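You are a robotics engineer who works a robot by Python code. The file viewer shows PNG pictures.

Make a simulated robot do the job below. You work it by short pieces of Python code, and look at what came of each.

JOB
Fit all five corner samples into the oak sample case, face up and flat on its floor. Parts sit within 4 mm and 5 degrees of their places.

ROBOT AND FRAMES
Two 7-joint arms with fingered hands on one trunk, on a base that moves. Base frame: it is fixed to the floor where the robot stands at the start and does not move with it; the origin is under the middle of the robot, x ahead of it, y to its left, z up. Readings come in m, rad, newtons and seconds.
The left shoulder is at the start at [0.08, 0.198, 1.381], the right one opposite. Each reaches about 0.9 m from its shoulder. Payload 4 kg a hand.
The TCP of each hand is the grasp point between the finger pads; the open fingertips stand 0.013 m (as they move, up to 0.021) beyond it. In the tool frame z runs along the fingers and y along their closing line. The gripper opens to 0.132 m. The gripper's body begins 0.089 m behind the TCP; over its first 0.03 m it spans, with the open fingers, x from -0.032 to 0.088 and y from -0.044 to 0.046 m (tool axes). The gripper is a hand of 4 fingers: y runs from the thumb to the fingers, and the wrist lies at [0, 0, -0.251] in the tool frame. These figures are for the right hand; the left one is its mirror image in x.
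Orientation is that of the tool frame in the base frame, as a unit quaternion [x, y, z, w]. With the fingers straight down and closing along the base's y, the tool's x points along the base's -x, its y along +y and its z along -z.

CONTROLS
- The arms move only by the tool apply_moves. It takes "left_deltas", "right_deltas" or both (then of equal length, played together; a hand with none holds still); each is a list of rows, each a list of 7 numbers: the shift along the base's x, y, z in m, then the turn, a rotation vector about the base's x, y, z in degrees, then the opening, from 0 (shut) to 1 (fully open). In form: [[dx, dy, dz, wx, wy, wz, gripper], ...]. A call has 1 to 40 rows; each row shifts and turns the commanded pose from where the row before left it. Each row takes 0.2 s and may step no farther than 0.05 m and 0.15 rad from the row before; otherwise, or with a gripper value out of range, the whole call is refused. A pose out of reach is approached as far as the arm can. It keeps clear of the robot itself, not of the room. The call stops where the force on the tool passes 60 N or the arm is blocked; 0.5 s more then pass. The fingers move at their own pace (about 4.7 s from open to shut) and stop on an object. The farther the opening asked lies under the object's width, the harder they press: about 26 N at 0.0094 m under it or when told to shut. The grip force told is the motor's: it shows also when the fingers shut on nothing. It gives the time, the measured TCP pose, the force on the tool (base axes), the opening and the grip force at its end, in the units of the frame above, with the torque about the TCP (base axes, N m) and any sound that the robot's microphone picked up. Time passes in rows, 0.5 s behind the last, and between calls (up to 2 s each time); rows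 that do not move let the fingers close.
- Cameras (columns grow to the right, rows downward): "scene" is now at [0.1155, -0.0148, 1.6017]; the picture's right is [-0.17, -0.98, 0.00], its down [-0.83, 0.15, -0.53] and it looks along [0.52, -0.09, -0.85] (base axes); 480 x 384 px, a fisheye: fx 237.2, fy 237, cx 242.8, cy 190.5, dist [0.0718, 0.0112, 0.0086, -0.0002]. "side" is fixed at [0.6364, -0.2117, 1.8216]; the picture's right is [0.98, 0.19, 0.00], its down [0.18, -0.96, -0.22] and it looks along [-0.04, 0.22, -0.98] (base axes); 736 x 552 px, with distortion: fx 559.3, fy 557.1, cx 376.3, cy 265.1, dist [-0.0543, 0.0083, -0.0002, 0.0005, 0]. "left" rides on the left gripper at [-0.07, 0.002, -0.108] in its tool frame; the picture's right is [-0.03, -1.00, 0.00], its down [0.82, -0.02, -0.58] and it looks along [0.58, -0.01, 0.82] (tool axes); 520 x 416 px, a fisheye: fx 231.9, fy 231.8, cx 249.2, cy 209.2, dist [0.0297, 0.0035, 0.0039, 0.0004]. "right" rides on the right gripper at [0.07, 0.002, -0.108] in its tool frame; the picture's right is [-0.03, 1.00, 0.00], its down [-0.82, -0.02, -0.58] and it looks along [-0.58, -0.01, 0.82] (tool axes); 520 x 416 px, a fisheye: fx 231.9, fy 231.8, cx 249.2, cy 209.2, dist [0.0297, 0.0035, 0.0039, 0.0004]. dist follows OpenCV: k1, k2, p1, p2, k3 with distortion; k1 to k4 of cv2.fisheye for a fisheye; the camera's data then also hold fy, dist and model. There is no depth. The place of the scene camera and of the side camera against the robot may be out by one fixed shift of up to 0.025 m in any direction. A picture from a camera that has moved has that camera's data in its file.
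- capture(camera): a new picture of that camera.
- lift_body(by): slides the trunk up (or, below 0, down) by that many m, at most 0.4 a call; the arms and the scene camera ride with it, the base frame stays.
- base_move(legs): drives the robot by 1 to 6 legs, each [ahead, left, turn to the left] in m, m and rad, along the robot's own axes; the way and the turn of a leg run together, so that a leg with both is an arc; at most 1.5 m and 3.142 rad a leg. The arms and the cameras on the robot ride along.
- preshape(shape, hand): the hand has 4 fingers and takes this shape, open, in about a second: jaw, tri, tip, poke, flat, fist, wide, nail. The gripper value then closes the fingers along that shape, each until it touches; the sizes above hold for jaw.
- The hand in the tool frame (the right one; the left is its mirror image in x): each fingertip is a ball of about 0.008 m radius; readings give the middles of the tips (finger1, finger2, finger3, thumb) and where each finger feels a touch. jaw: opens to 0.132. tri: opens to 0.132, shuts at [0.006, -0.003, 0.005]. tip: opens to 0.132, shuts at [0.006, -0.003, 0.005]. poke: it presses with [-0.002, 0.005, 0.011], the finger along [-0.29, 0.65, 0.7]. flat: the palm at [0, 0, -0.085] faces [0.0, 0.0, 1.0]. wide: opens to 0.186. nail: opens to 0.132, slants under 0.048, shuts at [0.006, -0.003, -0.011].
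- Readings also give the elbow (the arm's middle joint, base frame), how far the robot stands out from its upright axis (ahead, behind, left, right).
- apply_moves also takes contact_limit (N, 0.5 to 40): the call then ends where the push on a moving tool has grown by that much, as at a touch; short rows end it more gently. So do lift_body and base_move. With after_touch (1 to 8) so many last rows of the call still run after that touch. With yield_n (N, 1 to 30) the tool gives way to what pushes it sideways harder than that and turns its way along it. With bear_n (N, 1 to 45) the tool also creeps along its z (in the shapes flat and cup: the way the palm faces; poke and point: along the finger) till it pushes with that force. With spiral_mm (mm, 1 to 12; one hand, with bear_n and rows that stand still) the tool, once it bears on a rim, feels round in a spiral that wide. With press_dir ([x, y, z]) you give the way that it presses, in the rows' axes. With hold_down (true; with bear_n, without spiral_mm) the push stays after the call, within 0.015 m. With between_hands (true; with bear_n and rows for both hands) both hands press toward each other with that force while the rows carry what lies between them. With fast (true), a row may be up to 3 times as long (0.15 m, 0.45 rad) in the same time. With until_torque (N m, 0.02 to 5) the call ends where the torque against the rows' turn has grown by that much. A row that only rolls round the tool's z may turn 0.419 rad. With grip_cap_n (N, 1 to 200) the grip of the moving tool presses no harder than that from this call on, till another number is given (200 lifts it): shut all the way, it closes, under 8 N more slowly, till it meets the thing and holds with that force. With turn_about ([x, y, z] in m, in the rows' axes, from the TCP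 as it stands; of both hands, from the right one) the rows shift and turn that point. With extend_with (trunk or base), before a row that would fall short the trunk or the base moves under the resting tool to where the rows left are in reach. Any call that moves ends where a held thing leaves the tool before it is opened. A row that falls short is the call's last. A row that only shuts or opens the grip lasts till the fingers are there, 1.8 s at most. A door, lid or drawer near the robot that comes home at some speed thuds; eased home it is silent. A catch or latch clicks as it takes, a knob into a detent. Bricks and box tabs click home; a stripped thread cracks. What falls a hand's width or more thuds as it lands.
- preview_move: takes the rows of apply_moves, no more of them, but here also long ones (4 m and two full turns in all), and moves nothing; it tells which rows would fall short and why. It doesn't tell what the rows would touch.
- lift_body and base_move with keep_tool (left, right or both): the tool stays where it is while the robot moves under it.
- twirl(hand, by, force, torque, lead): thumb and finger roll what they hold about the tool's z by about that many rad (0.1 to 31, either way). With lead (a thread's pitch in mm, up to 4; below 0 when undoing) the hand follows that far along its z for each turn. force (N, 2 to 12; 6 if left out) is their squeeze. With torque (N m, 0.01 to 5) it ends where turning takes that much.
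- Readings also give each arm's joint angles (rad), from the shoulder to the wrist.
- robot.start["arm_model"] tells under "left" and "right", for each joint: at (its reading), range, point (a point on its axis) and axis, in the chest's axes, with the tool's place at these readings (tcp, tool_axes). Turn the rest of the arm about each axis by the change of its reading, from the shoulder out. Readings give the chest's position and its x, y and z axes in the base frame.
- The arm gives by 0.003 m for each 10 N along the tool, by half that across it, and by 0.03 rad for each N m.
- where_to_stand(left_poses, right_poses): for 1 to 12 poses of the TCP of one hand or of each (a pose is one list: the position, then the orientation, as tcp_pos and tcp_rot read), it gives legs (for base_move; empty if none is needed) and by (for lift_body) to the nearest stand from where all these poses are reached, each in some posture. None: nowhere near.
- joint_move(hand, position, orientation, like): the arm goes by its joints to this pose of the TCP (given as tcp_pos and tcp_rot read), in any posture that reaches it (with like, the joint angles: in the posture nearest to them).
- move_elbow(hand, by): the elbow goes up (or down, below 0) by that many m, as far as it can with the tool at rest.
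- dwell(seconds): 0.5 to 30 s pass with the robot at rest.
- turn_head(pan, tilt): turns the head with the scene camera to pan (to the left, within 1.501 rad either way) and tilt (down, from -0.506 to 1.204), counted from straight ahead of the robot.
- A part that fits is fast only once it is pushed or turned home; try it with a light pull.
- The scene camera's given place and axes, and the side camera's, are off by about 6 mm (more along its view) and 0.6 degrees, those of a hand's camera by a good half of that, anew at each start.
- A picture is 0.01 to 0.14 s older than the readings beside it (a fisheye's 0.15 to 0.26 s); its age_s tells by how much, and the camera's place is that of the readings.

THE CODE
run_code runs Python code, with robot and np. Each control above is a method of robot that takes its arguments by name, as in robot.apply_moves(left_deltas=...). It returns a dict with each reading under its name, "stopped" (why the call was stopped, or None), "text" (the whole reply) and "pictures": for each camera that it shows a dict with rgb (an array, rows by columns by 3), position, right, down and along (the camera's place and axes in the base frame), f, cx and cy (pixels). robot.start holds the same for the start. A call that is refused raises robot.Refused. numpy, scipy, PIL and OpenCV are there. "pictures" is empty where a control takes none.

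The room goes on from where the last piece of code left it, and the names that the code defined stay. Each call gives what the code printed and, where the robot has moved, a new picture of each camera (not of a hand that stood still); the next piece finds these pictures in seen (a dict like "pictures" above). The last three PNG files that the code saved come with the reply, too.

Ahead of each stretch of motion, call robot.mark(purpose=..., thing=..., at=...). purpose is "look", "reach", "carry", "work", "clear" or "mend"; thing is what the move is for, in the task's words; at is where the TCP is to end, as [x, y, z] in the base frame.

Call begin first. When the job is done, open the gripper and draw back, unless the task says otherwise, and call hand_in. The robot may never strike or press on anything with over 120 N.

Request:
begin()

```text
The code runs in /workdir/runs/start0.
time_s: 0.0
left_tcp_pos: [0.3622, 0.137, 1.0324]
left_tcp_rot: [0.0, 1.0, 0.0, -0.001]
left_contact_force: [0.4, -0.7, 0.2]
left_moment: [-0.02, 0.0, -0.01]
left_gripper_width: 0.1322
left_grasp_force: 0.0
left_shape: jaw
left_fingertips: [[-0.0186, 0.074, 0.0049], [0.0188, 0.0747, 0.0042], [0.0179, -0.0737, 0.0053], [-0.0179, -0.0742, 0.0048]]
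left_joint angles: [-0.209, -0.951, 1.66, 1.326, 1.934, 2.765, -2.567]
left_elbow: [0.0807, 0.1963, 1.1781]
right_tcp_pos: [0.3604, -0.1469, 1.0313]
right_tcp_rot: [0.0, 1.0, 0.0, 0.0]
right_contact_force: [0.2, 0.6, 0.5]
right_moment: [0.01, -0.02, -0.03]
right_gripper_width: 0.132
right_grasp_force: 0.1
right_shape: jaw
right_fingertips: [[0.0181, 0.0738, 0.0055], [-0.0176, 0.0736, 0.0047], [-0.0185, -0.0744, 0.0048], [0.0175, -0.0741, 0.005]]
right_joint angles: [-0.182, -0.935, 1.606, 1.391, 1.847, 2.861, 0.457]
right_elbow: [0.0791, -0.1978, 1.1726]
trunk travel left (down, up): [-0.79, 0.05]
robot x, y, heading: [-0.0009, -0.0014, -0.002]
stands out: [0.458, 0.275, 0.29, 0.284]
chest position: [0.0008, -0.0001, 1.38]
chest axes: [[1.0, 0.0, -0.0008], [0.0, 1.0, 0.0], [0.0008, 0.0, 1.0]]
head pan, tilt: [-0.173, 1.009]
at 0 s; pictures: scene, right, left, side
```

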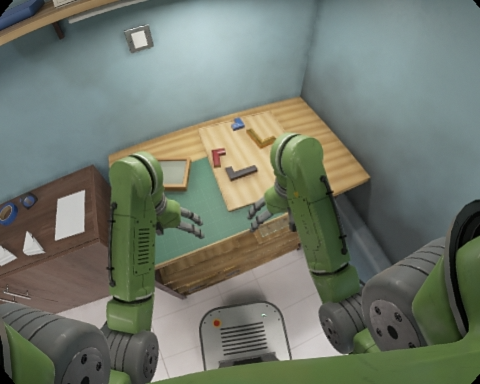

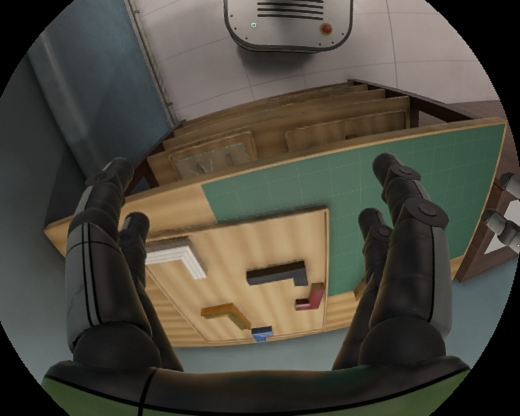

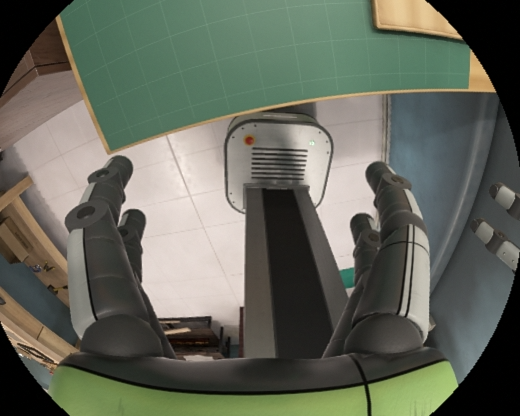

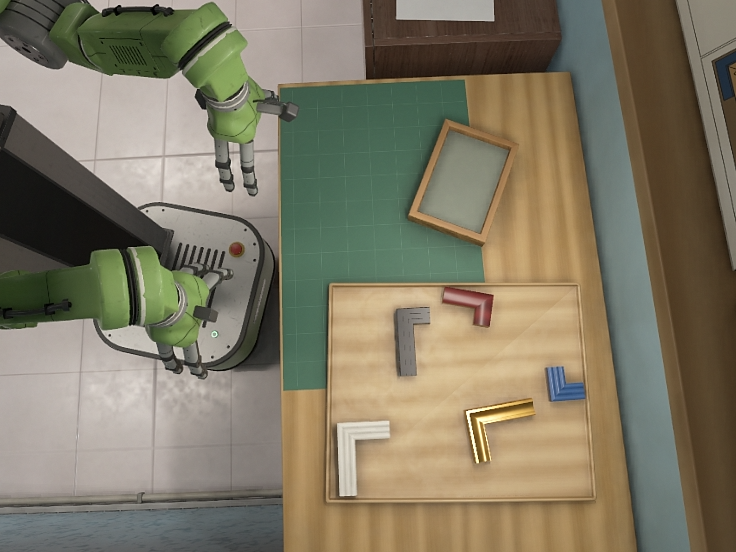

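```python
import numpy as np, cv2
from PIL import Image
S=robot.start
print(S.keys())
for k,v in S['pictures'].items():
    print(k,{a:(b if a!='rgb' else b.shape) for a,b in v.items()})
print(S['arm_model'])
def crop(rgb,x0,y0,x1,y1,s,name):
    im=Image.fromarray(rgb).crop((x0,y0,x1,y1)).resize(((x1-x0)*s,(y1-y0)*s),Image.BICUBIC); im.save(name)
side=S['pictures']['side']
crop(side['rgb'],315,270,615,515,4,'a.png')
crop(side['rgb'],395,105,535,255,7,'b.png')
```

```text
dict_keys(['stopped', 'text', 'time_s', 'left_tcp_pos', 'left_tcp_rot', 'left_contact_force', 'left_moment', 'left_gripper_width', 'left_grasp_force', 'left_shape', 'left_fingertips', 'left_joint angles', 'left_elbow', 'right_tcp_pos', 'right_tcp_rot', 'right_contact_force', 'right_moment', 'right_gripper_width', 'right_grasp_force', 'right_shape', 'right_fingertips', 'right_joint angles', 'right_elbow', 'trunk travel left (down, up)', 'robot x, y, heading', 'stands out', 'chest position', 'chest axes', 'head pan, tilt', 'pictures', 'arm_model'])
scene {'position': array([ 0.1155, -0.0148,  1.6017]), 'right': array([-1.727e-01, -9.850e-01,  1.000e-04]), 'down': array([-0.8343,  0.1462, -0.5316]), 'along': array([ 0.5236, -0.0919, -0.847 ]), 'f': 237.2, 'cx': 242.8, 'cy': 190.5, 'fy': 237.0, 'dist': array([ 0.0718,  0.0112,  0.0086, -0.0002]), 'model': 'fisheye', 'age_s': 0.19, 'rgb': (384, 480, 3)}
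right {'position': array([ 0.291 , -0.1451,  1.1406]), 'right': array([2.420e-02, 9.997e-01, 6.000e-04]), 'down': array([ 0.8166, -0.0201,  0.5768]), 'along': array([ 0.5768, -0.0135, -0.8168]), 'f': 231.9, 'cx': 249.2, 'cy': 209.2, 'fy': 231.8, 'dist': array([0.0297, 0.0035, 0.0039, 0.0004]), 'model': 'fisheye', 'age_s': 0.207, 'rgb': (416, 520, 3)}
left {'position': array([0.4328, 0.1392, 1.141 ]), 'right': array([ 2.530e-02, -9.997e-01, -3.000e-04]), 'down': array([-0.8165, -0.0209,  0.577 ]), 'along': array([-0.5768, -0.0143, -0.8168]), 'f': 231.9, 'cx': 249.2, 'cy': 209.2, 'fy': 231.8, 'dist': array([0.0297, 0.0035, 0.0039, 0.0004]), 'model': 'fisheye', 'age_s': 0.207, 'rgb': (416, 520, 3)}
side {'position': array([ 0.6364, -0.2117,  1.8216]), 'right': array([0.982, 0.189, 0.   ]), 'down': array([ 0.1844, -0.958 , -0.2197]), 'along': array([-0.0415,  0.2158, -0.9756]), 'f': 559.3, 'cx': 376.3, 'cy': 265.1, 'fy': 557.1, 'dist': array([-0.0543,  0.0083, -0.0002,  0.0005,  0.    ]), 'model': 'radial', 'age_s': 0.111, 'rgb': (552, 736, 3)}
{'left': {'at': [-0.20996, -0.95173, 1.65998, 1.32628, 1.9347, 2.76513, -2.56755], 'range': [[-1.8675, 1.8675], [-1.15192, 2.16421], [-0.45379, 1.65806], [0.03491, 2.56563], [-2.86234, 2.86234], [-2.86234, 2.86234], [-3.00197, 3.00197]], 'point': [[0.0787, 0.1976, 0.1002], [0.0788, 0.1976, 0.0002], [-0.0549, 0.2261, -0.0974], [0.0788, 0.1976, -0.2014], [0.18, 0.176, -0.1898], [0.3614, 0.1373, -0.0969], [0.3615, 0.1373, -0.1669]], 'axis': [[-0.0008, 0.0, 1.0], [-0.2085, -0.978, -0.0002], [-0.2085, -0.978, -0.0002], [-0.2085, -0.978, -0.0002], [-0.8744, 0.1865, -0.448], [-0.7277, 0.4701, 0.4995], [-0.0009, 0.0, 1.0]], 'slides': [False, False, False, False, False, False, False], 'tcp': [0.3616, 0.1373, -0.3482], 'tool_axes': [[-1.0, -0.0001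, -0.0009], [-0.0001, 1.0, 0.0], [0.0009, 0.0, -1.0]]}, 'right': {'at': [-0.18134, -0.93567, 1.60588, 1.39015, 1.84691, 2.86007, 0.45745], 'range': [[-1.8675, 1.8675], [-1.15192, 2.16421], [-0.45379, 1.65806], [0.03491, 2.56563], [-2.86234, 2.86234], [-2.86234, 2.86234], [-3.00197, 3.00197]], 'point': [[0.0787, -0.1975, 0.1003], [0.0788, -0.1975, 0.0002], [-0.0541, -0.2219, -0.0995], [0.0764, -0.198, -0.2087], [0.1778, -0.1794, -0.1945], [0.3578, -0.1464, -0.0968], [0.3579, -0.1464, -0.1668]], 'axis': [[0.0008, 0.0, -1.0], [0.1803, -0.9836, 0.0002], [0.1803, -0.9836, 0.0002], [0.1803, -0.9836, 0.0002], [0.8677, 0.1591, 0.4709], [0.7773, 0.3824, -0.4995], [0.0009, 0.0, -1.0]], 'slides': [False, False, False, False, False, False, False], 'tcp': [0.3581, -0.1464, -0.3481], 'tool_axes': [[-1.0, 0.0, -0.0009], [0.0, 1.0, 0.0], [0.0009, 0.0, -1.0]]}}
at 0 s; pictures: a.png, b.png
```

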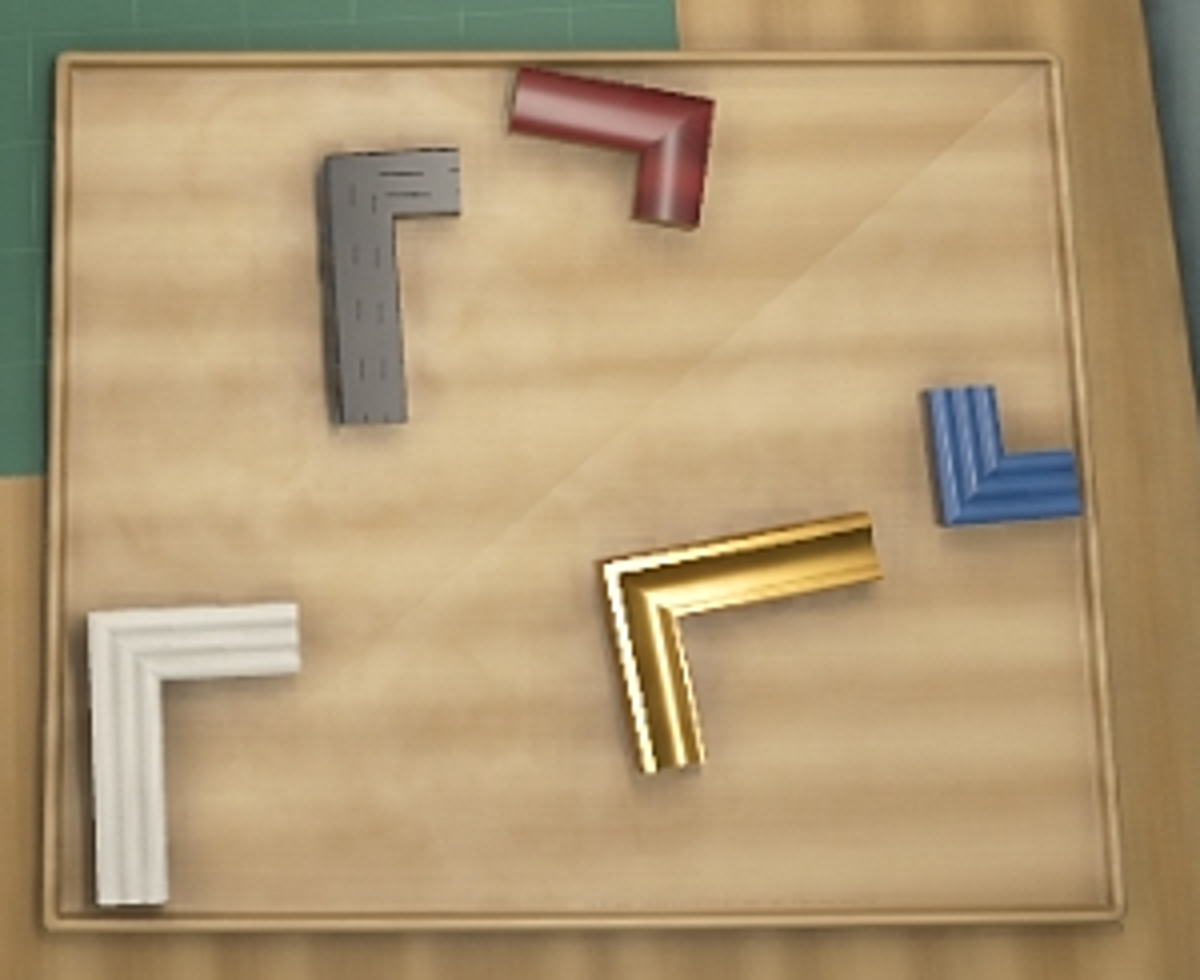

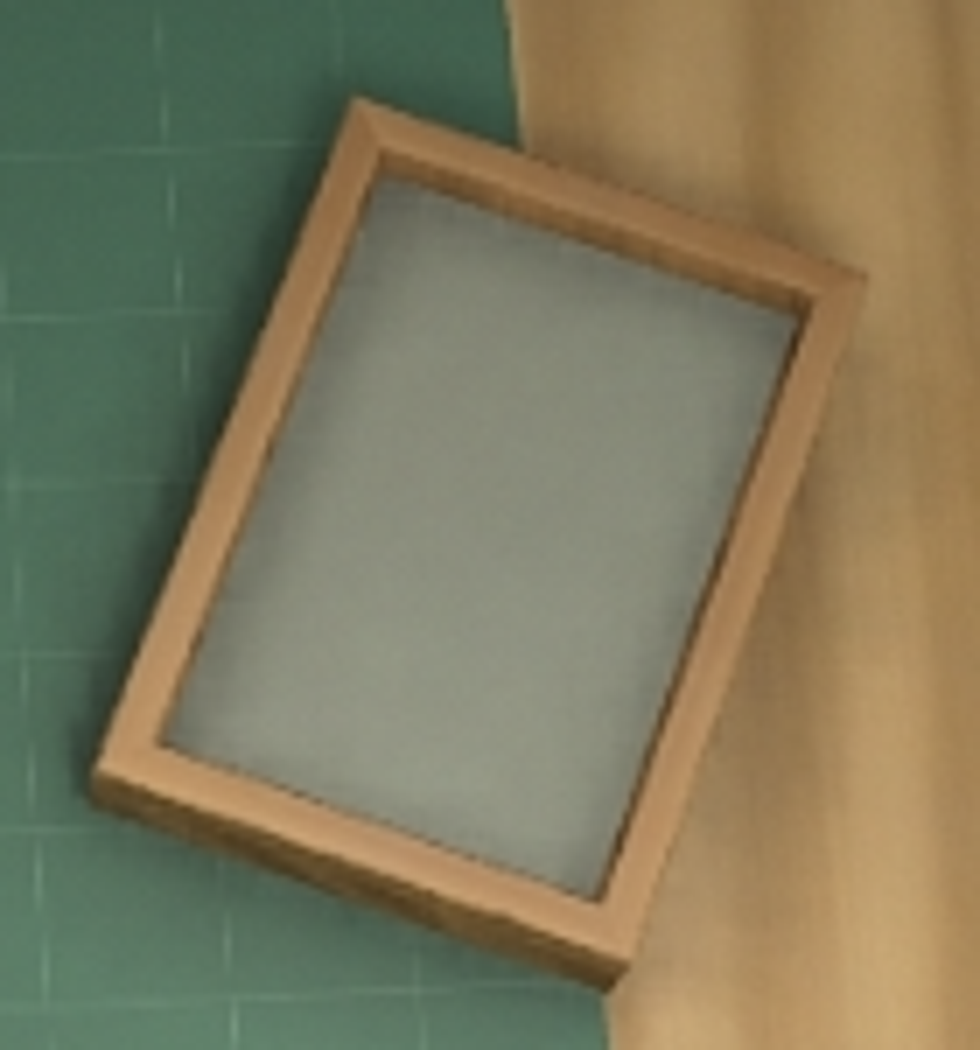

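```python
def Kof(c): return np.array([[c['f'],0,c['cx']],[0,c['fy'],c['cy']],[0,0,1.]])
def Rof(c):
    R=np.array([c['right'],c['down'],c['along']],float).T
    U,_,Vt=np.linalg.svd(R); return U@Vt
def rays(c,uv):
    uv=np.array(uv,float).reshape(-1,1,2)
    if c['model']=='fisheye': n=cv2.fisheye.undistortPoints(uv,Kof(c),np.array(c['dist'],float))
    else: n=cv2.undistortPoints(uv,Kof(c),np.array(c['dist'],float))
    n=n.reshape(-1,2); d=np.c_[n,np.ones(len(n))]@Rof(c).T
    return d/np.linalg.norm(d,axis=1)[:,None]
def onz(c,uv,z):
    d=rays(c,uv); p=np.array(c['position']); return p+d*((z-p[2])/d[:,2])[:,None]
def proj(c,P):
    P=(np.array(P,float).reshape(-1,3)-c['position'])@Rof(c)
    if c['model']=='fisheye':
        r=np.hypot(P[:,0],P[:,1]); th=np.arctan2(r,P[:,2]); k=c['dist']
        td=th*(1+k[0]*th**2+k[1]*th**4+k[2]*th**6+k[3]*th**8); s=td/np.maximum(r,1e-12)
        return np.c_[c['f']*P[:,0]*s+c['cx'],c['fy']*P[:,1]*s+c['cy']]
    x=P[:,0]/P[:,2];y=P[:,1]/P[:,2];r2=x*x+y*y;k=c['dist']
    s=1+k[0]*r2+k[1]*r2**2+k[4]*r2**3
    return np.c_[c['f']*(x*s+2*k[2]*x*y+k[3]*(r2+2*x*x))+c['cx'],c['fy']*(y*s+k[2]*(r2+2*y*y)+2*k[3]*x*y)+c['cy']]
def tri(obs):
    A=np.zeros((3,3));b=np.zeros(3)
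    for c,uv in obs:
        d=rays(c,[uv])[0];M=np.eye(3)-np.outer(d,d);A+=M;b+=M@c['position']
    P=np.linalg.solve(A,b)
    return P,[np.round(proj(c,P)[0]-uv,1) for c,uv in obs]
def avgcap(cam,n=6):
    ims=[]
    for i in range(n):
        r=robot.capture(camera=cam); c=r['pictures'][cam]; ims.append(c['rgb'].astype(float))
    c=dict(c); c['rgb']=np.clip(np.mean(ims,0)+.5,0,255).astype(np.uint8); return c
side0=avgcap('side'); scene0=avgcap('scene'); right0=avgcap('right'); left0=avgcap('left')
crop(scene0['rgb'],140,95,310,225,7,'a.png')
crop(right0['rgb'],135,195,345,355,6,'b.png')
```

```text
at 0 s; pictures: a.png, b.png
```

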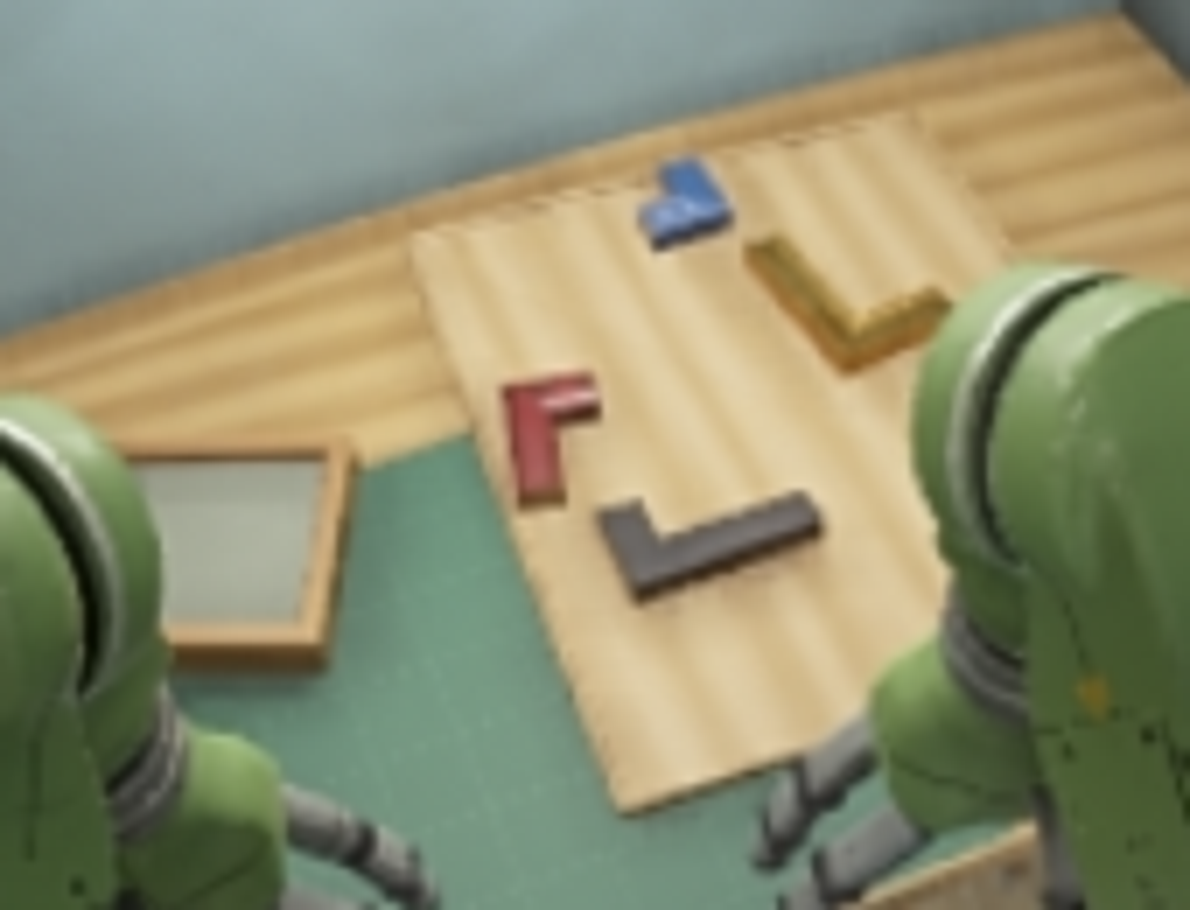

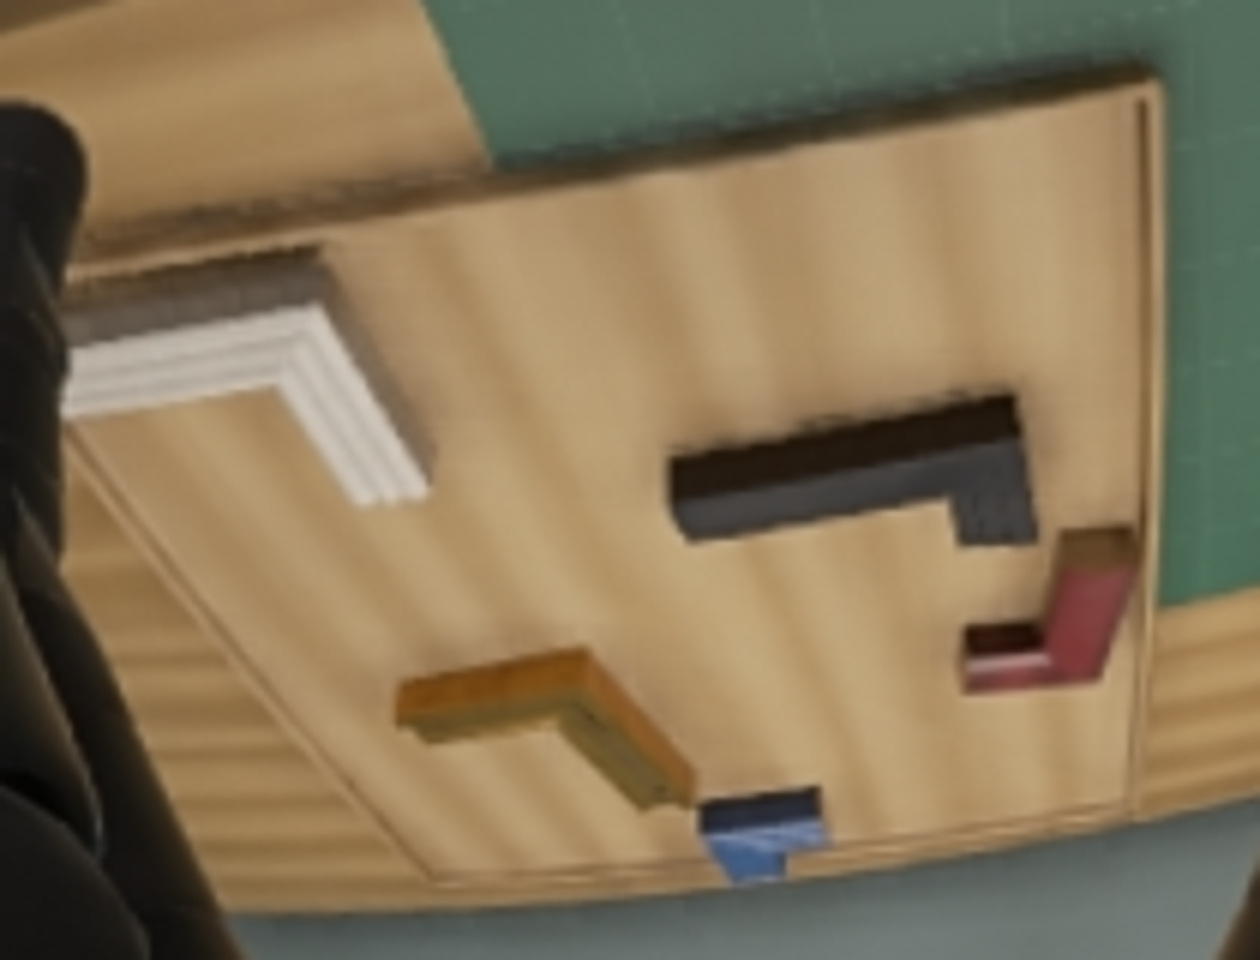

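```python
def px(X,Y,x0,y0,s): return np.array([x0+X/s-.5,y0+Y/s-.5])
sd=lambda X,Y:px(X,Y,315,270,4); sc=lambda X,Y:px(X,Y,140,95,7); rt=lambda X,Y:px(X,Y,135,195,6); sb=lambda X,Y:px(X,Y,395,105,7)
pts={
'white outer top':[(side0,sd(90,613)),(right0,rt(319,304))],
'white inner top':[(side0,sd(162,681)),(right0,rt(276,386))],
'white short end outer':[(side0,sd(297,603)),(right0,rt(430,492))],
'grey outer top':[(side0,sd(328,157)),(right0,rt(1021,437)),(scene0,sc(637,587))],
'grey inner top':[(side0,sd(394,216)),(right0,rt(948,497)),(scene0,sc(661,540))],
'grey long end inner':[(side0,sd(407,420)),(right0,rt(690,543)),(scene0,sc(806,490))],
'grey short end outer':[(side0,sd(459,149)),(right0,rt(1038,541)),(scene0,sc(598,511))],
'red outer':[(side0,sd(715,100)),(right0,rt(1099,682)),(scene0,sc(501,385))],
'tray near-left':[(side0,sd(57,54)),(right0,rt(1160,80)),(scene0,sc(620,812))],
'tray far-left':[(side0,sd(1057,53)),(right0,rt(1138,818)),(scene0,sc(411,233))],
'tray far-right':[(side0,sd(1123,920)),(right0,rt(430,886)),(scene0,sc(915,112))],
'case near right':[(side0,sb(95,768)),(scene0,sc(327,642))],
'case far right':[(side0,sb(630,958)),(scene0,sc(352,438))],
}
for k,o in pts.items():
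    P,e=tri(o); print(k,P.round(4),e)
    if len(o)==3: print('     ',tri(o[:2])[0].round(4),tri(o[1:])[0].round(4),tri([o[0],o[2]])[0].round(4))
```

```text
white outer top [ 0.5829 -0.2723  0.8372] [array([ 1.8, -3.2]), array([-3.2, -0.6])]
white inner top [ 0.6186 -0.294   0.8394] [array([ 1.8, -3.1]), array([-3. , -0.5])]
white short end outer [ 0.6681 -0.2501  0.8431] [array([ 1.6, -3.9]), array([-3.4, -0.4])]
grey outer top [ 0.6427 -0.0568  0.8479] [array([-0. , -5.9]), array([-6.3,  1.1]), array([-0.5,  0.5])]
      [ 0.6428 -0.0553  0.8456] [ 0.6272 -0.0536  0.8647] [ 0.6457 -0.0629  0.8442]
grey inner top [ 0.6766 -0.0762  0.8439] [array([ 0.3, -6. ]), array([-5.7,  0.5]), array([-0.3,  0.2])]
      [ 0.6767 -0.0754  0.8428] [ 0.6619 -0.072   0.8589] [ 0.6793 -0.082   0.8391]
grey long end inner [ 0.6992 -0.1643  0.8429] [array([ 1. , -4.7]), array([-4.7,  0. ]), array([-0.4,  0.1])]
      [ 0.6995 -0.1634  0.842 ] [ 0.6879 -0.1587  0.8542] [ 0.7001 -0.1696  0.8407]
grey short end outer [ 0.6984 -0.0426  0.8499] [array([-0.1, -5.9]), array([-5.8,  0.8]), array([-0.5,  0.3])]
      [ 0.6986 -0.0413  0.8482] [ 0.6829 -0.0395  0.8647] [ 0.7018 -0.0485  0.8452]
red outer [0.8062 0.0017 0.8485] [array([-0. , -6.5]), array([-4.9,  0.7]), array([-0.1,  0.3])]
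      [0.8061 0.0022 0.8473] [0.7932 0.0052 0.8592] [ 0.8103 -0.0037  0.8435]
tray near-left [ 0.5132 -0.0301  0.8322] [array([-0.5, -6.5]), array([-7.1,  2.1]), array([-0. ,  0.6])]
      [ 0.5126 -0.0294  0.8297] [ 0.4986 -0.0282  0.8549] [ 0.5171 -0.0355  0.8258]
tray far-left [0.9534 0.0509 0.8485] [array([-0.4, -6.1]), array([-4.5,  0.8]), array([-0.6,  0.5])]
      [0.9541 0.0529 0.8462] [0.9369 0.0531 0.8595] [0.9578 0.0447 0.8452]
tray far-right [ 1.0303 -0.3132  0.8409] [array([ 1.2, -4.7]), array([-2.9, -0.3]), array([-0.3, -0.1])]
      [ 1.0309 -0.3124  0.8409] [ 1.0216 -0.3068  0.8463] [ 1.0314 -0.3185  0.8381]
case near right [0.6345 0.1108 0.8513] [array([ 0.7, -1.8]), array([0.9, 0.2])]
case far right [0.7795 0.0888 0.8494] [array([ 1.1, -2.7]), array([1.2, 0.3])]
at 0 s; pictures: none, as the robot has not moved
```

```python
# outline order: outer corner, armA end outer, armA end inner, inner corner, armB end inner, armB end outer
out={'white':[(90,613),(98,905),(167,903),(162,681),(300,671),(297,603)],
'grey':[(328,157),(342,424),(407,420),(394,216),(460,213),(459,149)],
'red':[(715,100),(521,68),(509,129),(641,151),(634,218),(698,228)],
'blue':[(946,526),(1081,515),(1073,451),(1003,455),(994,386),(929,389)],
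'gold':[(602,563),(868,512),(882,577),(680,616),(707,762),(641,774)]}
for k,o in out.items():
    P=onz(side0,[sd(*p) for p in o],0.85)
    e=np.roll(P,-1,0)-P
    print(k,P[0].round(4),(np.linalg.norm(e,axis=1)*1000).round(1),np.degrees(np.arctan2(e[:,1],e[:,0])).round(1))
for o in ([(160,741),(600,903),(809,293),(383,150)],[(95,768),(630,958),(866,276),(356,97)]):
    P=onz(side0,[sb(*p) for p in o],0.85); e=np.roll(P,-1,0)-P
    print(P.round(4),(np.linalg.norm(e,axis=1)*1000).round(1),np.degrees(np.arctan2(e[:,1],e[:,0])).round(1))
crop(side0['rgb'],140,130,300,390,4,'a.png')
crop(scene0['rgb'],160,185,290,255,8,'b.png')
crop(right0['rgb'],40,130,480,400,3,'c.png')
```

```text
white [ 0.5817 -0.2772  0.85  ] [117.4  28.4  88.8  57.8  27.8  87.1] [ -76.8   12.6  102.6   15.   103.2 -166.3]
grey [ 0.6446 -0.0673  0.85  ] [115.6  27.8  87.9  28.8  28.2  57.5] [ -76.6   14.3  103.7   13.5  100.6 -165.6]
red [ 0.8077 -0.0102  0.85  ] [86.5 28.  58.6 29.8 28.2 57.6] [-178.7  -91.5    1.2  -87.1    1.8   91. ]
blue [ 0.9318 -0.1743  0.85  ] [58.6 27.  30.5 29.4 28.4 58. ] [  14.9  104.1 -166.4  104.7 -166.9  -75.3]
gold [ 0.7899 -0.2164  0.85  ] [116.   27.4  87.8  60.1  28.1  87.1] [  21.1  -69.6 -158.9  -70.4 -159.6  109.9]
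[[0.6491 0.1181 0.85  ]
 [0.7683 0.0964 0.85  ]
 [0.7986 0.2764 0.85  ]
 [0.6794 0.2958 0.85  ]] [121.2 182.6 120.8 180.2] [-10.3  80.4 170.8 -99.7]
[[0.6338 0.1076 0.85  ]
 [0.7781 0.0832 0.85  ]
 [0.8131 0.2843 0.85  ]
 [0.6697 0.31   0.85  ]] [146.4 204.1 145.7 205.5] [  -9.6   80.1  169.9 -100.1]
at 0 s; pictures: a.png, b.png, c.png
```

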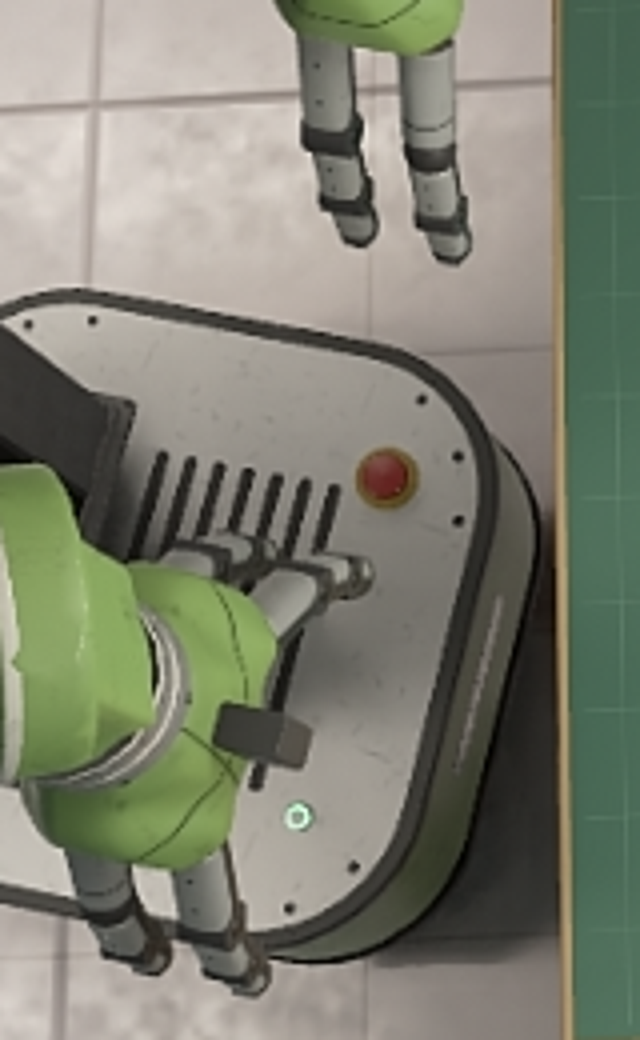

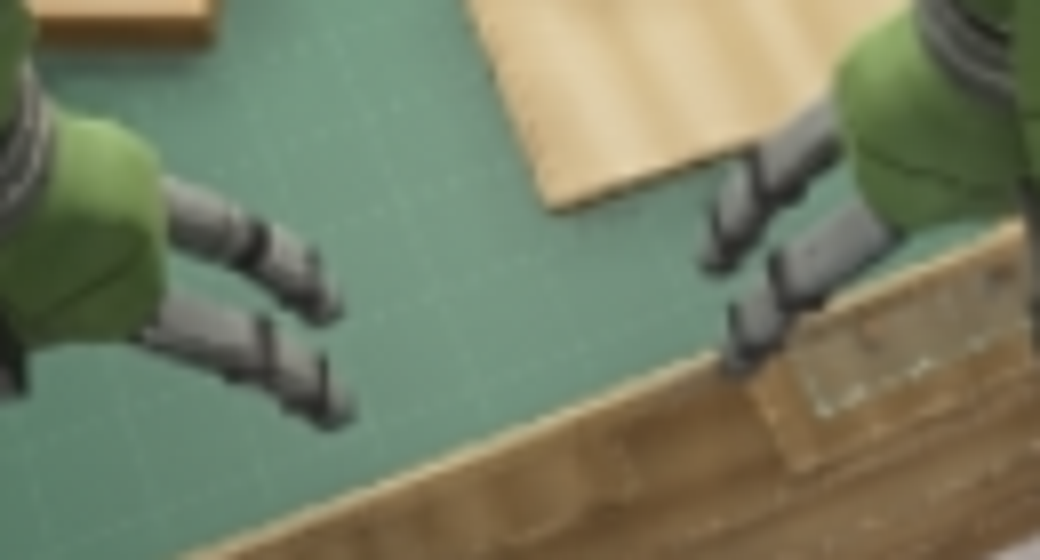

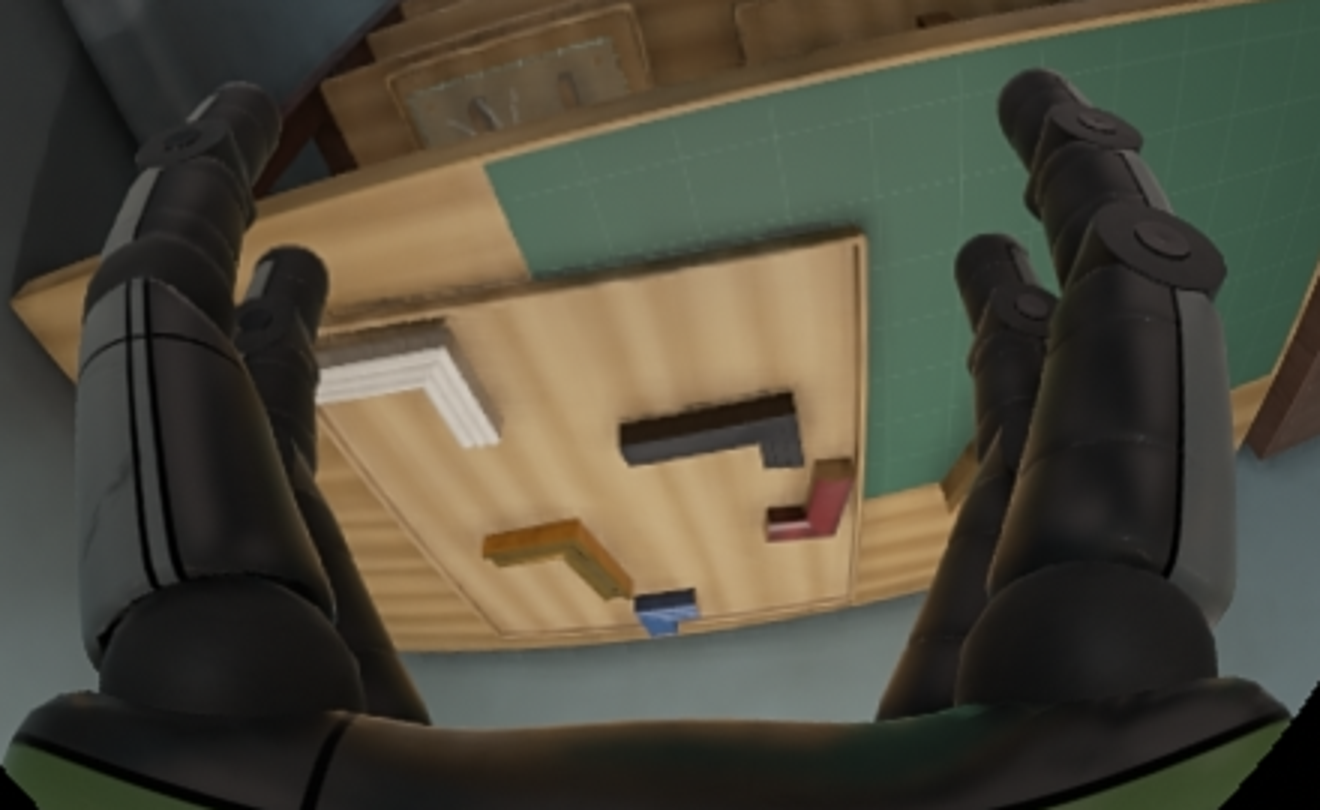

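```python
from scipy.spatial.transform import Rotation as Rot
spec={'white':(4,3,1),'gold':(4,3,-1),'grey':(4,2,1),'red':(3,2,1),'blue':(2,2,1)}
D=[(1,0),(0,1),(-1,0),(0,-1)]
def cells(k,i,j,r):
    a,b,h=spec[k];d=D[r];e=D[(r+h)%4]
    return [(i+d[0]*t,j+d[1]*t) for t in range(a)]+[(i+e[0]*t,j+e[1]*t) for t in range(1,b)]
sols=[]
def rec(ks,used,pl):
    if not ks: sols.append(dict(pl));return
    k=ks[0]
    for i in range(4):
        for j in range(6):
            for r in range(4):
                c=cells(k,i,j,r)
                if all(0<=x<4 and 0<=y<6 and (x,y) not in used for x,y in c):
                    rec(ks[1:],used|set(c),pl+[(k,(i,j,r))])
rec(list(spec),set(),[])
yaw0={'white':-76.8,'gold':20.7,'grey':-76.4,'red':-178.7,'blue':14.5}
sym={'white':'W','gold':'O','grey':'G','red':'R','blue':'B'}
for s in sols:
    g=[['.']*4 for _ in range(6)]
    for k,v in s.items():
        for x,y in cells(k,*v): g[y][x]=sym[k]
    print(s,{k:round((v[2]*90-10-yaw0[k]+180)%360-180) for k,v in s.items()})
    print('\n'.join(' '.join(r) for r in g[::-1]))
def tips(r,h):
    return np.array(r[h+'_tcp_pos'])+Rot.from_quat(r[h+'_tcp_rot']).apply(np.array(r[h+'_fingertips']))
for h in('left','right'):
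    T=tips(S,h); print(h,T.round(4))
    print('side',((proj(side0,T)+.5-[140,130])*4).round())
    print('scene',((proj(scene0,T)+.5-[160,185])*8).round())
print('right',((proj(right0,tips(S,'right'))+.5-[40,130])*3).round())
print('left tips in right',proj(right0,tips(S,'left')).round(1))
```

```text
{'white': (0, 5, 3), 'gold': (3, 0, 2), 'grey': (1, 1, 1), 'red': (2, 3, 3), 'blue': (3, 4, 1)} {'white': -23, 'gold': 149, 'grey': 156, 'red': 79, 'blue': 66}
W W W B
W G B B
W G R R
W G R O
G G R O
O O O O
{'white': (3, 0, 1), 'gold': (0, 5, 0), 'grey': (2, 4, 3), 'red': (1, 2, 1), 'blue': (0, 1, 3)} {'white': 157, 'gold': -31, 'grey': -24, 'red': -101, 'blue': -114}
O O O O
O R G G
O R G W
R R G W
B B G W
B W W W
left [[0.3808 0.211  1.0275]
 [0.3434 0.2117 1.0282]
 [0.3443 0.0633 1.0271]
 [0.3801 0.0628 1.0276]]
side [[ 514. -158.]
 [ 422. -176.]
 [ 330.  169.]
 [ 420.  186.]]
scene [[-130.  395.]
 [-134.  498.]
 [ 305.  438.]
 [ 297.  337.]]
right [[ 0.3423 -0.0731  1.0258]
 [ 0.378  -0.0733  1.0266]
 [ 0.3789 -0.2213  1.0265]
 [ 0.3429 -0.221   1.0263]]
side [[234. 509.]
 [326. 527.]
 [226. 927.]
 [130. 906.]]
scene [[ 722.  381.]
 [ 703.  282.]
 [1124.  210.]
 [1152.  303.]]
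right [[1003.  107.]
 [ 964.  257.]
 [ 298.  273.]
 [ 252.  128.]]
left tips in right [[545.  209.9]
 [560.6 183.8]
 [501.7 177.7]
 [484.4 213. ]]
at 0 s; pictures: none, as the robot has not moved
```

```python
from scipy.optimize import least_squares
def adj(c,d):
    c=dict(c);R=Rot.from_rotvec(d[3:6]).as_matrix()@Rof(c)
    c['position']=np.array(c['position'])+d[:3];c['right'],c['down'],c['along']=R.T;return c
TL,TR=tips(S,'left'),tips(S,'right')
s2=lambda X,Y:px(X,Y,140,130,4); c2=lambda X,Y:px(X,Y,160,185,8)
known=[('side',TL[2],s2(357,226)),('side',TL[3],s2(449,243)),('side',TR[1],s2(353,577)),('side',TR[2],s2(250,975)),('side',TR[3],s2(152,955)),
('scene',TL[2],c2(334,410)),('scene',TL[3],c2(322,306)),('scene',TR[0],c2(740,358)),('scene',TR[1],c2(718,256))]
base={'side':side0,'scene':scene0,'right':right0}
nm=lambda c:[k for k,v in base.items() if v is c][0]
def cams(x):
    return {'side':adj(side0,np.r_[x[0:3]+x[3:6],x[6:9]]),'scene':adj(scene0,np.r_[x[0:3]+x[9:12],x[12:15]]),'right':adj(right0,x[15:21])}
sig=np.r_[[.015]*3,[.005]*3,[.008]*3,[.005]*3,[.008]*3,[.0025]*3,[.005]*3]
def res(x):
    C=cams(x);r=list(x/sig)
    for n,P,uv in known: r+=list((proj(C[n],P)[0]-uv)/1.0)
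    for k,o in pts.items():
        oo=[(C[nm(c)],uv) for c,uv in o];P,_=tri(oo)
        for c,uv in oo: r+=list((proj(c,P)[0]-uv)/.5)
    return np.array(r)
f=least_squares(res,np.zeros(21),x_scale=sig);print(f.x.round(4),f.cost)
C0=cams(f.x)
for k,o in pts.items():
    P,e=tri([(C0[nm(c)],uv) for c,uv in o]);print(k,P.round(4),e)
def ortho(c,x0,x1,y0,y1,z,res_):
    xs=np.arange(x0,x1,res_);ys=np.arange(y1,y0,-res_);X,Y=np.meshgrid(xs,ys)
    uv=proj(c,np.c_[X.ravel(),Y.ravel(),np.full(X.size,z)]).astype(np.float32)
    return cv2.remap(c['rgb'],uv[:,0].reshape(X.shape),uv[:,1].reshape(X.shape),cv2.INTER_CUBIC)
print('table edge',onz(C0['side'],[(278,85),(283,550),(570,72)],0.815).round(3))
print('base front',onz(C0['side'],[(274,265),(260,335)],0.2).round(3))
crop(scene0['rgb'],130,170,400,384,4,'a.png')
crop(right0['rgb'],100,0,520,220,3,'b.png')
im=np.hstack([ortho(C0[n],-.1,.9,-.8,.6,0,.002) for n in('scene','right')]);Image.fromarray(im).save('c.png')
```

```text
[-0.0082  0.0079  0.0104  0.0003  0.0016  0.0023  0.0083  0.0018  0.0045
 -0.0012 -0.0007 -0.0011 -0.0006  0.0036  0.0074  0.0015 -0.0004 -0.0022
 -0.0007 -0.0008 -0.0002] 9.178851208280365
white outer top [ 0.5715 -0.2608  0.8504] [array([-0.1,  0.1]), array([0.1, 0. ])]
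white inner top [ 0.6072 -0.2822  0.8508] [array([-0.1,  0.1]), array([0.1, 0. ])]
white short end outer [ 0.6571 -0.2397  0.8524] [array([-0.1,  0.3]), array([0.2, 0. ])]
grey outer top [ 0.6342 -0.048   0.853 ] [array([-0.1, -0. ]), array([-0.3,  0.2]), array([-0.2,  0.1])]
grey inner top [ 0.6678 -0.0672  0.849 ] [array([-0. , -0.3]), array([-0.1, -0.2]), array([ 0.1, -0.1])]
grey long end inner [ 0.6892 -0.1548  0.8497] [array([-0.2,  0.2]), array([-0.1, -0. ]), array([-0.2, -0. ])]
grey short end outer [ 0.6905 -0.0335  0.8538] [array([-0.1,  0. ]), array([-0.2,  0. ]), array([-0.1, -0. ])]
red outer [0.7998 0.0118 0.8505] [array([ 0.3, -0.4]), array([ 0.2, -0. ]), array([0.3, 0. ])]
tray near-left [ 0.5051 -0.0219  0.8377] [array([ 0.2, -0.5]), array([ 0. , -0.3]), array([ 0.3, -0.1])]
tray far-left [0.9492 0.0623 0.8489] [array([0. , 0.2]), array([-0.1,  0.2]), array([-0.1,  0.2])]
tray far-right [ 1.0234 -0.3024  0.8437] [array([-0.,  0.]), array([-0.,  0.]), array([-0.,  0.])]
case near right [0.6224 0.1257 0.8603] [array([-0.3,  0.6]), array([-0.3, -0.1])]
case far right [0.7685 0.1048 0.8566] [array([ 0.2, -0.3]), array([0.2, 0. ])]
table edge [[ 0.312  0.365  0.815]
 [ 0.523 -0.487  0.815]
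 [ 0.895  0.513  0.815]]
base front [[ 0.252  0.114  0.2  ]
 [ 0.261 -0.099  0.2  ]]
at 0 s; pictures: a.png, b.png, c.png
```

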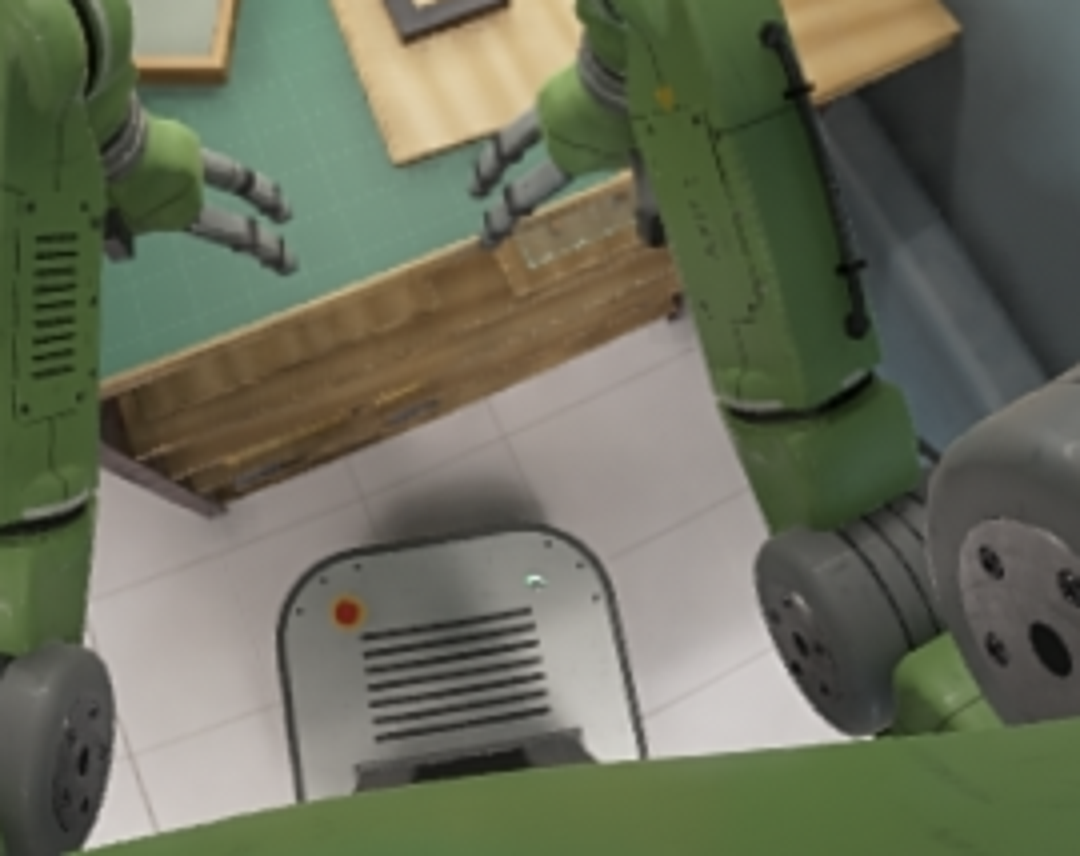

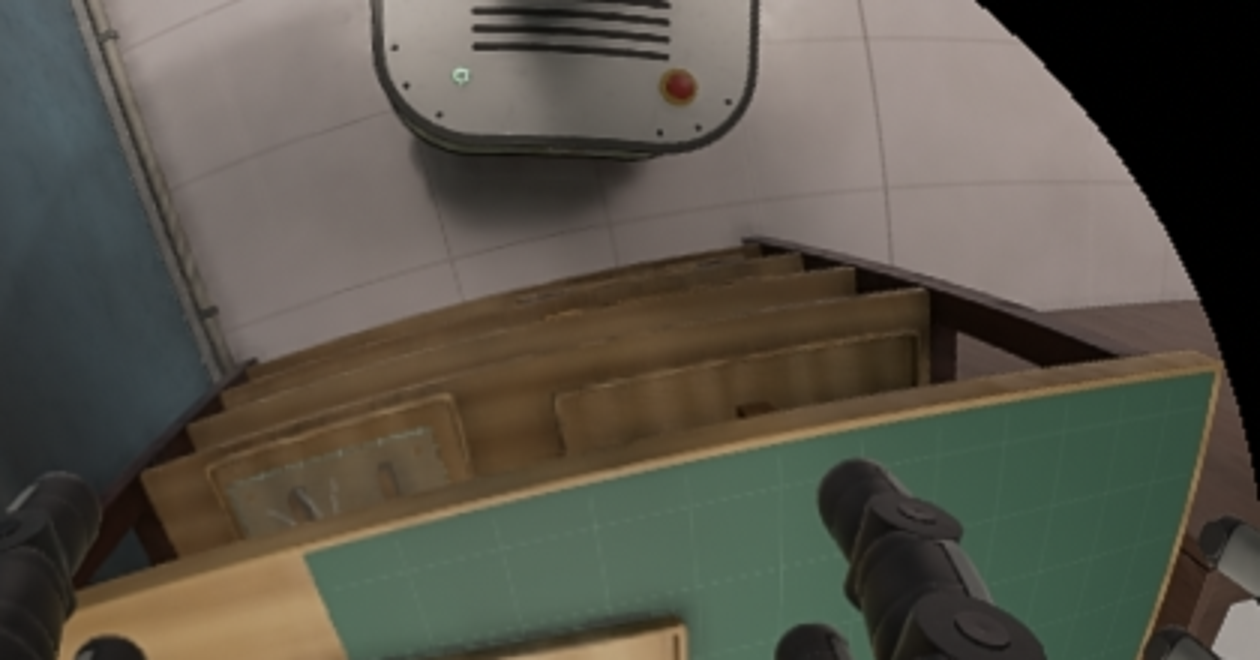

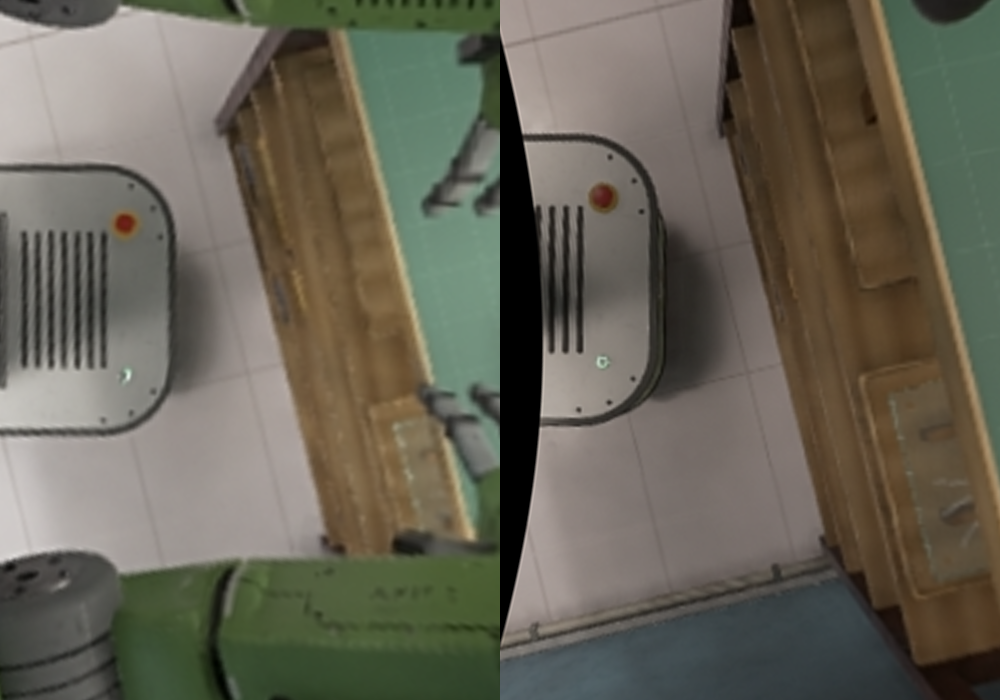

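```python
AM=S['arm_model']
def fk(h,q,full=False):
    m=AM[h];R=np.eye(3);t=np.zeros(3);ax=[];pt=[]
    for i in range(7):
        a=np.array(m['axis'][i]);a=a/np.linalg.norm(a);p=np.array(m['point'][i])
        ax.append(R@a);pt.append(R@p+t)
        Ri=cv2.Rodrigues(a*(q[i]-m['at'][i]))[0]
        t=R@(p-Ri@p)+t;R=R@Ri
    P=R@np.array(m['tcp'])+t;Rt=R@np.array(m['tool_axes']).T
    return (P,Rt,np.array(ax),np.array(pt)) if full else (P,Rt)
def Rz(d): return Rot.from_euler('z',d,degrees=True).as_matrix()
Rdown=np.diag([-1.,1,-1])
def ik(h,P,R,q0,it=60,margin=0.02):
    rg=np.array(AM[h]['range']);q=np.array(q0,float)
    for _ in range(it):
        p,r,ax,pt=fk(h,q,True)
        e=np.r_[P-p,.3*cv2.Rodrigues(R@r.T)[0].ravel()]
        if np.linalg.norm(e)<2e-4:break
        J=np.vstack([np.cross(ax,p-pt).T,.3*ax.T])
        dq=J.T@np.linalg.solve(J@J.T+1e-4*np.eye(6),e);dq*=min(1,.4/np.abs(dq).max())
        q=np.clip(q+dq,rg[:,0]+margin,rg[:,1]-margin)
    return q,np.linalg.norm(e)
# max reach versus shoulder height
for hz in (1.38,1.33,1.28,1.23,1.18):
    q=[0,-.5,1,1,1.8,2,0.4]
    for r in np.arange(.3,.7,.005):
        qq,e=ik('right',np.array([.0788+r,-.1975,.852-hz]),Rdown,q)
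        if e>1e-3:break
        q=qq
        if abs(r-.4)<1e-6 or abs(r-.5)<1e-6: print('   ',round(r,2),q.round(2),(fk('right',q,True)[3][2:4]+[0,0,hz]).round(2).tolist())
    print(hz,round(r,3),np.round(q,2))
for k,o in out.items():
    P=onz(C0['side'],[sd(*p) for p in o],0.851); print(k,P[:,:2].round(3).tolist())
print(onz(C0['side'],[sb(*p) for p in [(160,741),(600,903),(809,293),(383,150)]],0.855).round(4))
print(tri([(C0['scene'],px(347,612,130,170,4)),(C0['right'],px(678,87,100,0,3)),(C0['side'],s2(383,476))]))
print('base outline',onz(C0['scene'],[px(*p,130,170,4) for p in [(277,640),(290,585),(335,549),(440,532),(540,523),(590,545),(614,590),(645,750)]],0.3).round(3))
```

```text
0.4 [-0.   -0.2   0.81  1.09  2.42  2.1   0.85] [[0.05, -0.2, 1.22], [0.17, -0.2, 1.1]]
    0.5 [-0.    0.27  0.57  0.75  2.51  1.94  0.94] [[0.12, -0.2, 1.22], [0.27, -0.2, 1.13]]
1.38 0.59 [-0.    1.11 -0.18  0.31  2.71  1.48  1.14]
    0.4 [-0.   -0.25  0.97  1.1   2.31  2.29  0.74] [[0.04, -0.2, 1.17], [0.17, -0.2, 1.06]]
    0.5 [-0.    0.22  0.71  0.79  2.41  2.13  0.84] [[0.12, -0.2, 1.17], [0.27, -0.2, 1.09]]
1.33 0.61 [-0.    1.12 -0.07  0.31  2.66  1.62  1.09]
    0.4 [-0.   -0.29  1.12  1.09  2.17  2.48  0.6 ] [[0.03, -0.2, 1.12], [0.18, -0.2, 1.03]]
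    0.5 [-0.    0.2   0.82  0.81  2.29  2.32  0.72] [[0.11, -0.2, 1.12], [0.27, -0.2, 1.06]]
1.28 0.625 [-0.    1.15 -0.01  0.32  2.6   1.76  1.03]
    0.4 [-0.   -0.31  1.28  1.04  1.99  2.7   0.42] [[0.03, -0.2, 1.07], [0.19, -0.2, 1.01]]
    0.5 [-0.    0.21  0.91  0.82  2.13  2.53  0.56] [[0.11, -0.2, 1.07], [0.28, -0.2, 1.03]]
1.23 0.64 [-0.    1.37 -0.21  0.33  2.58  1.8   1.01]
1.18 0.3 [ 0.  -0.5  1.   1.   1.8  2.   0.4]
white [[0.572, -0.261], [0.599, -0.376], [0.627, -0.369], [0.607, -0.282], [0.664, -0.267], [0.657, -0.239]]
grey [[0.634, -0.048], [0.662, -0.161], [0.689, -0.154], [0.668, -0.068], [0.696, -0.061], [0.691, -0.033]]
red [[0.799, 0.011], [0.712, 0.009], [0.711, -0.02], [0.77, -0.018], [0.772, -0.048], [0.801, -0.047]]
blue [[0.925, -0.155], [0.983, -0.139], [0.976, -0.113], [0.946, -0.12], [0.938, -0.091], [0.91, -0.098]]
gold [[0.782, -0.198], [0.891, -0.155], [0.901, -0.181], [0.818, -0.214], [0.839, -0.271], [0.812, -0.281]]
[[0.6381 0.1394 0.855 ]
 [0.7586 0.1178 0.855 ]
 [0.7886 0.3006 0.855 ]
 [0.6679 0.3199 0.855 ]]
(array([0.14437464, 0.12753284, 0.25649297]), [array([ 0. , -0.1]), array([ 0.6, -0.8]), array([0.7, 0.8])])
base outline [[ 0.118  0.218  0.3  ]
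 [ 0.187  0.193  0.3  ]
 [ 0.226  0.128  0.3  ]
 [ 0.228 -0.012  0.3  ]
 [ 0.217 -0.144  0.3  ]
 [ 0.175 -0.204  0.3  ]
 [ 0.111 -0.222  0.3  ]
 [-0.099 -0.219  0.3  ]]
at 0 s; pictures: none, as the robot has not moved
```

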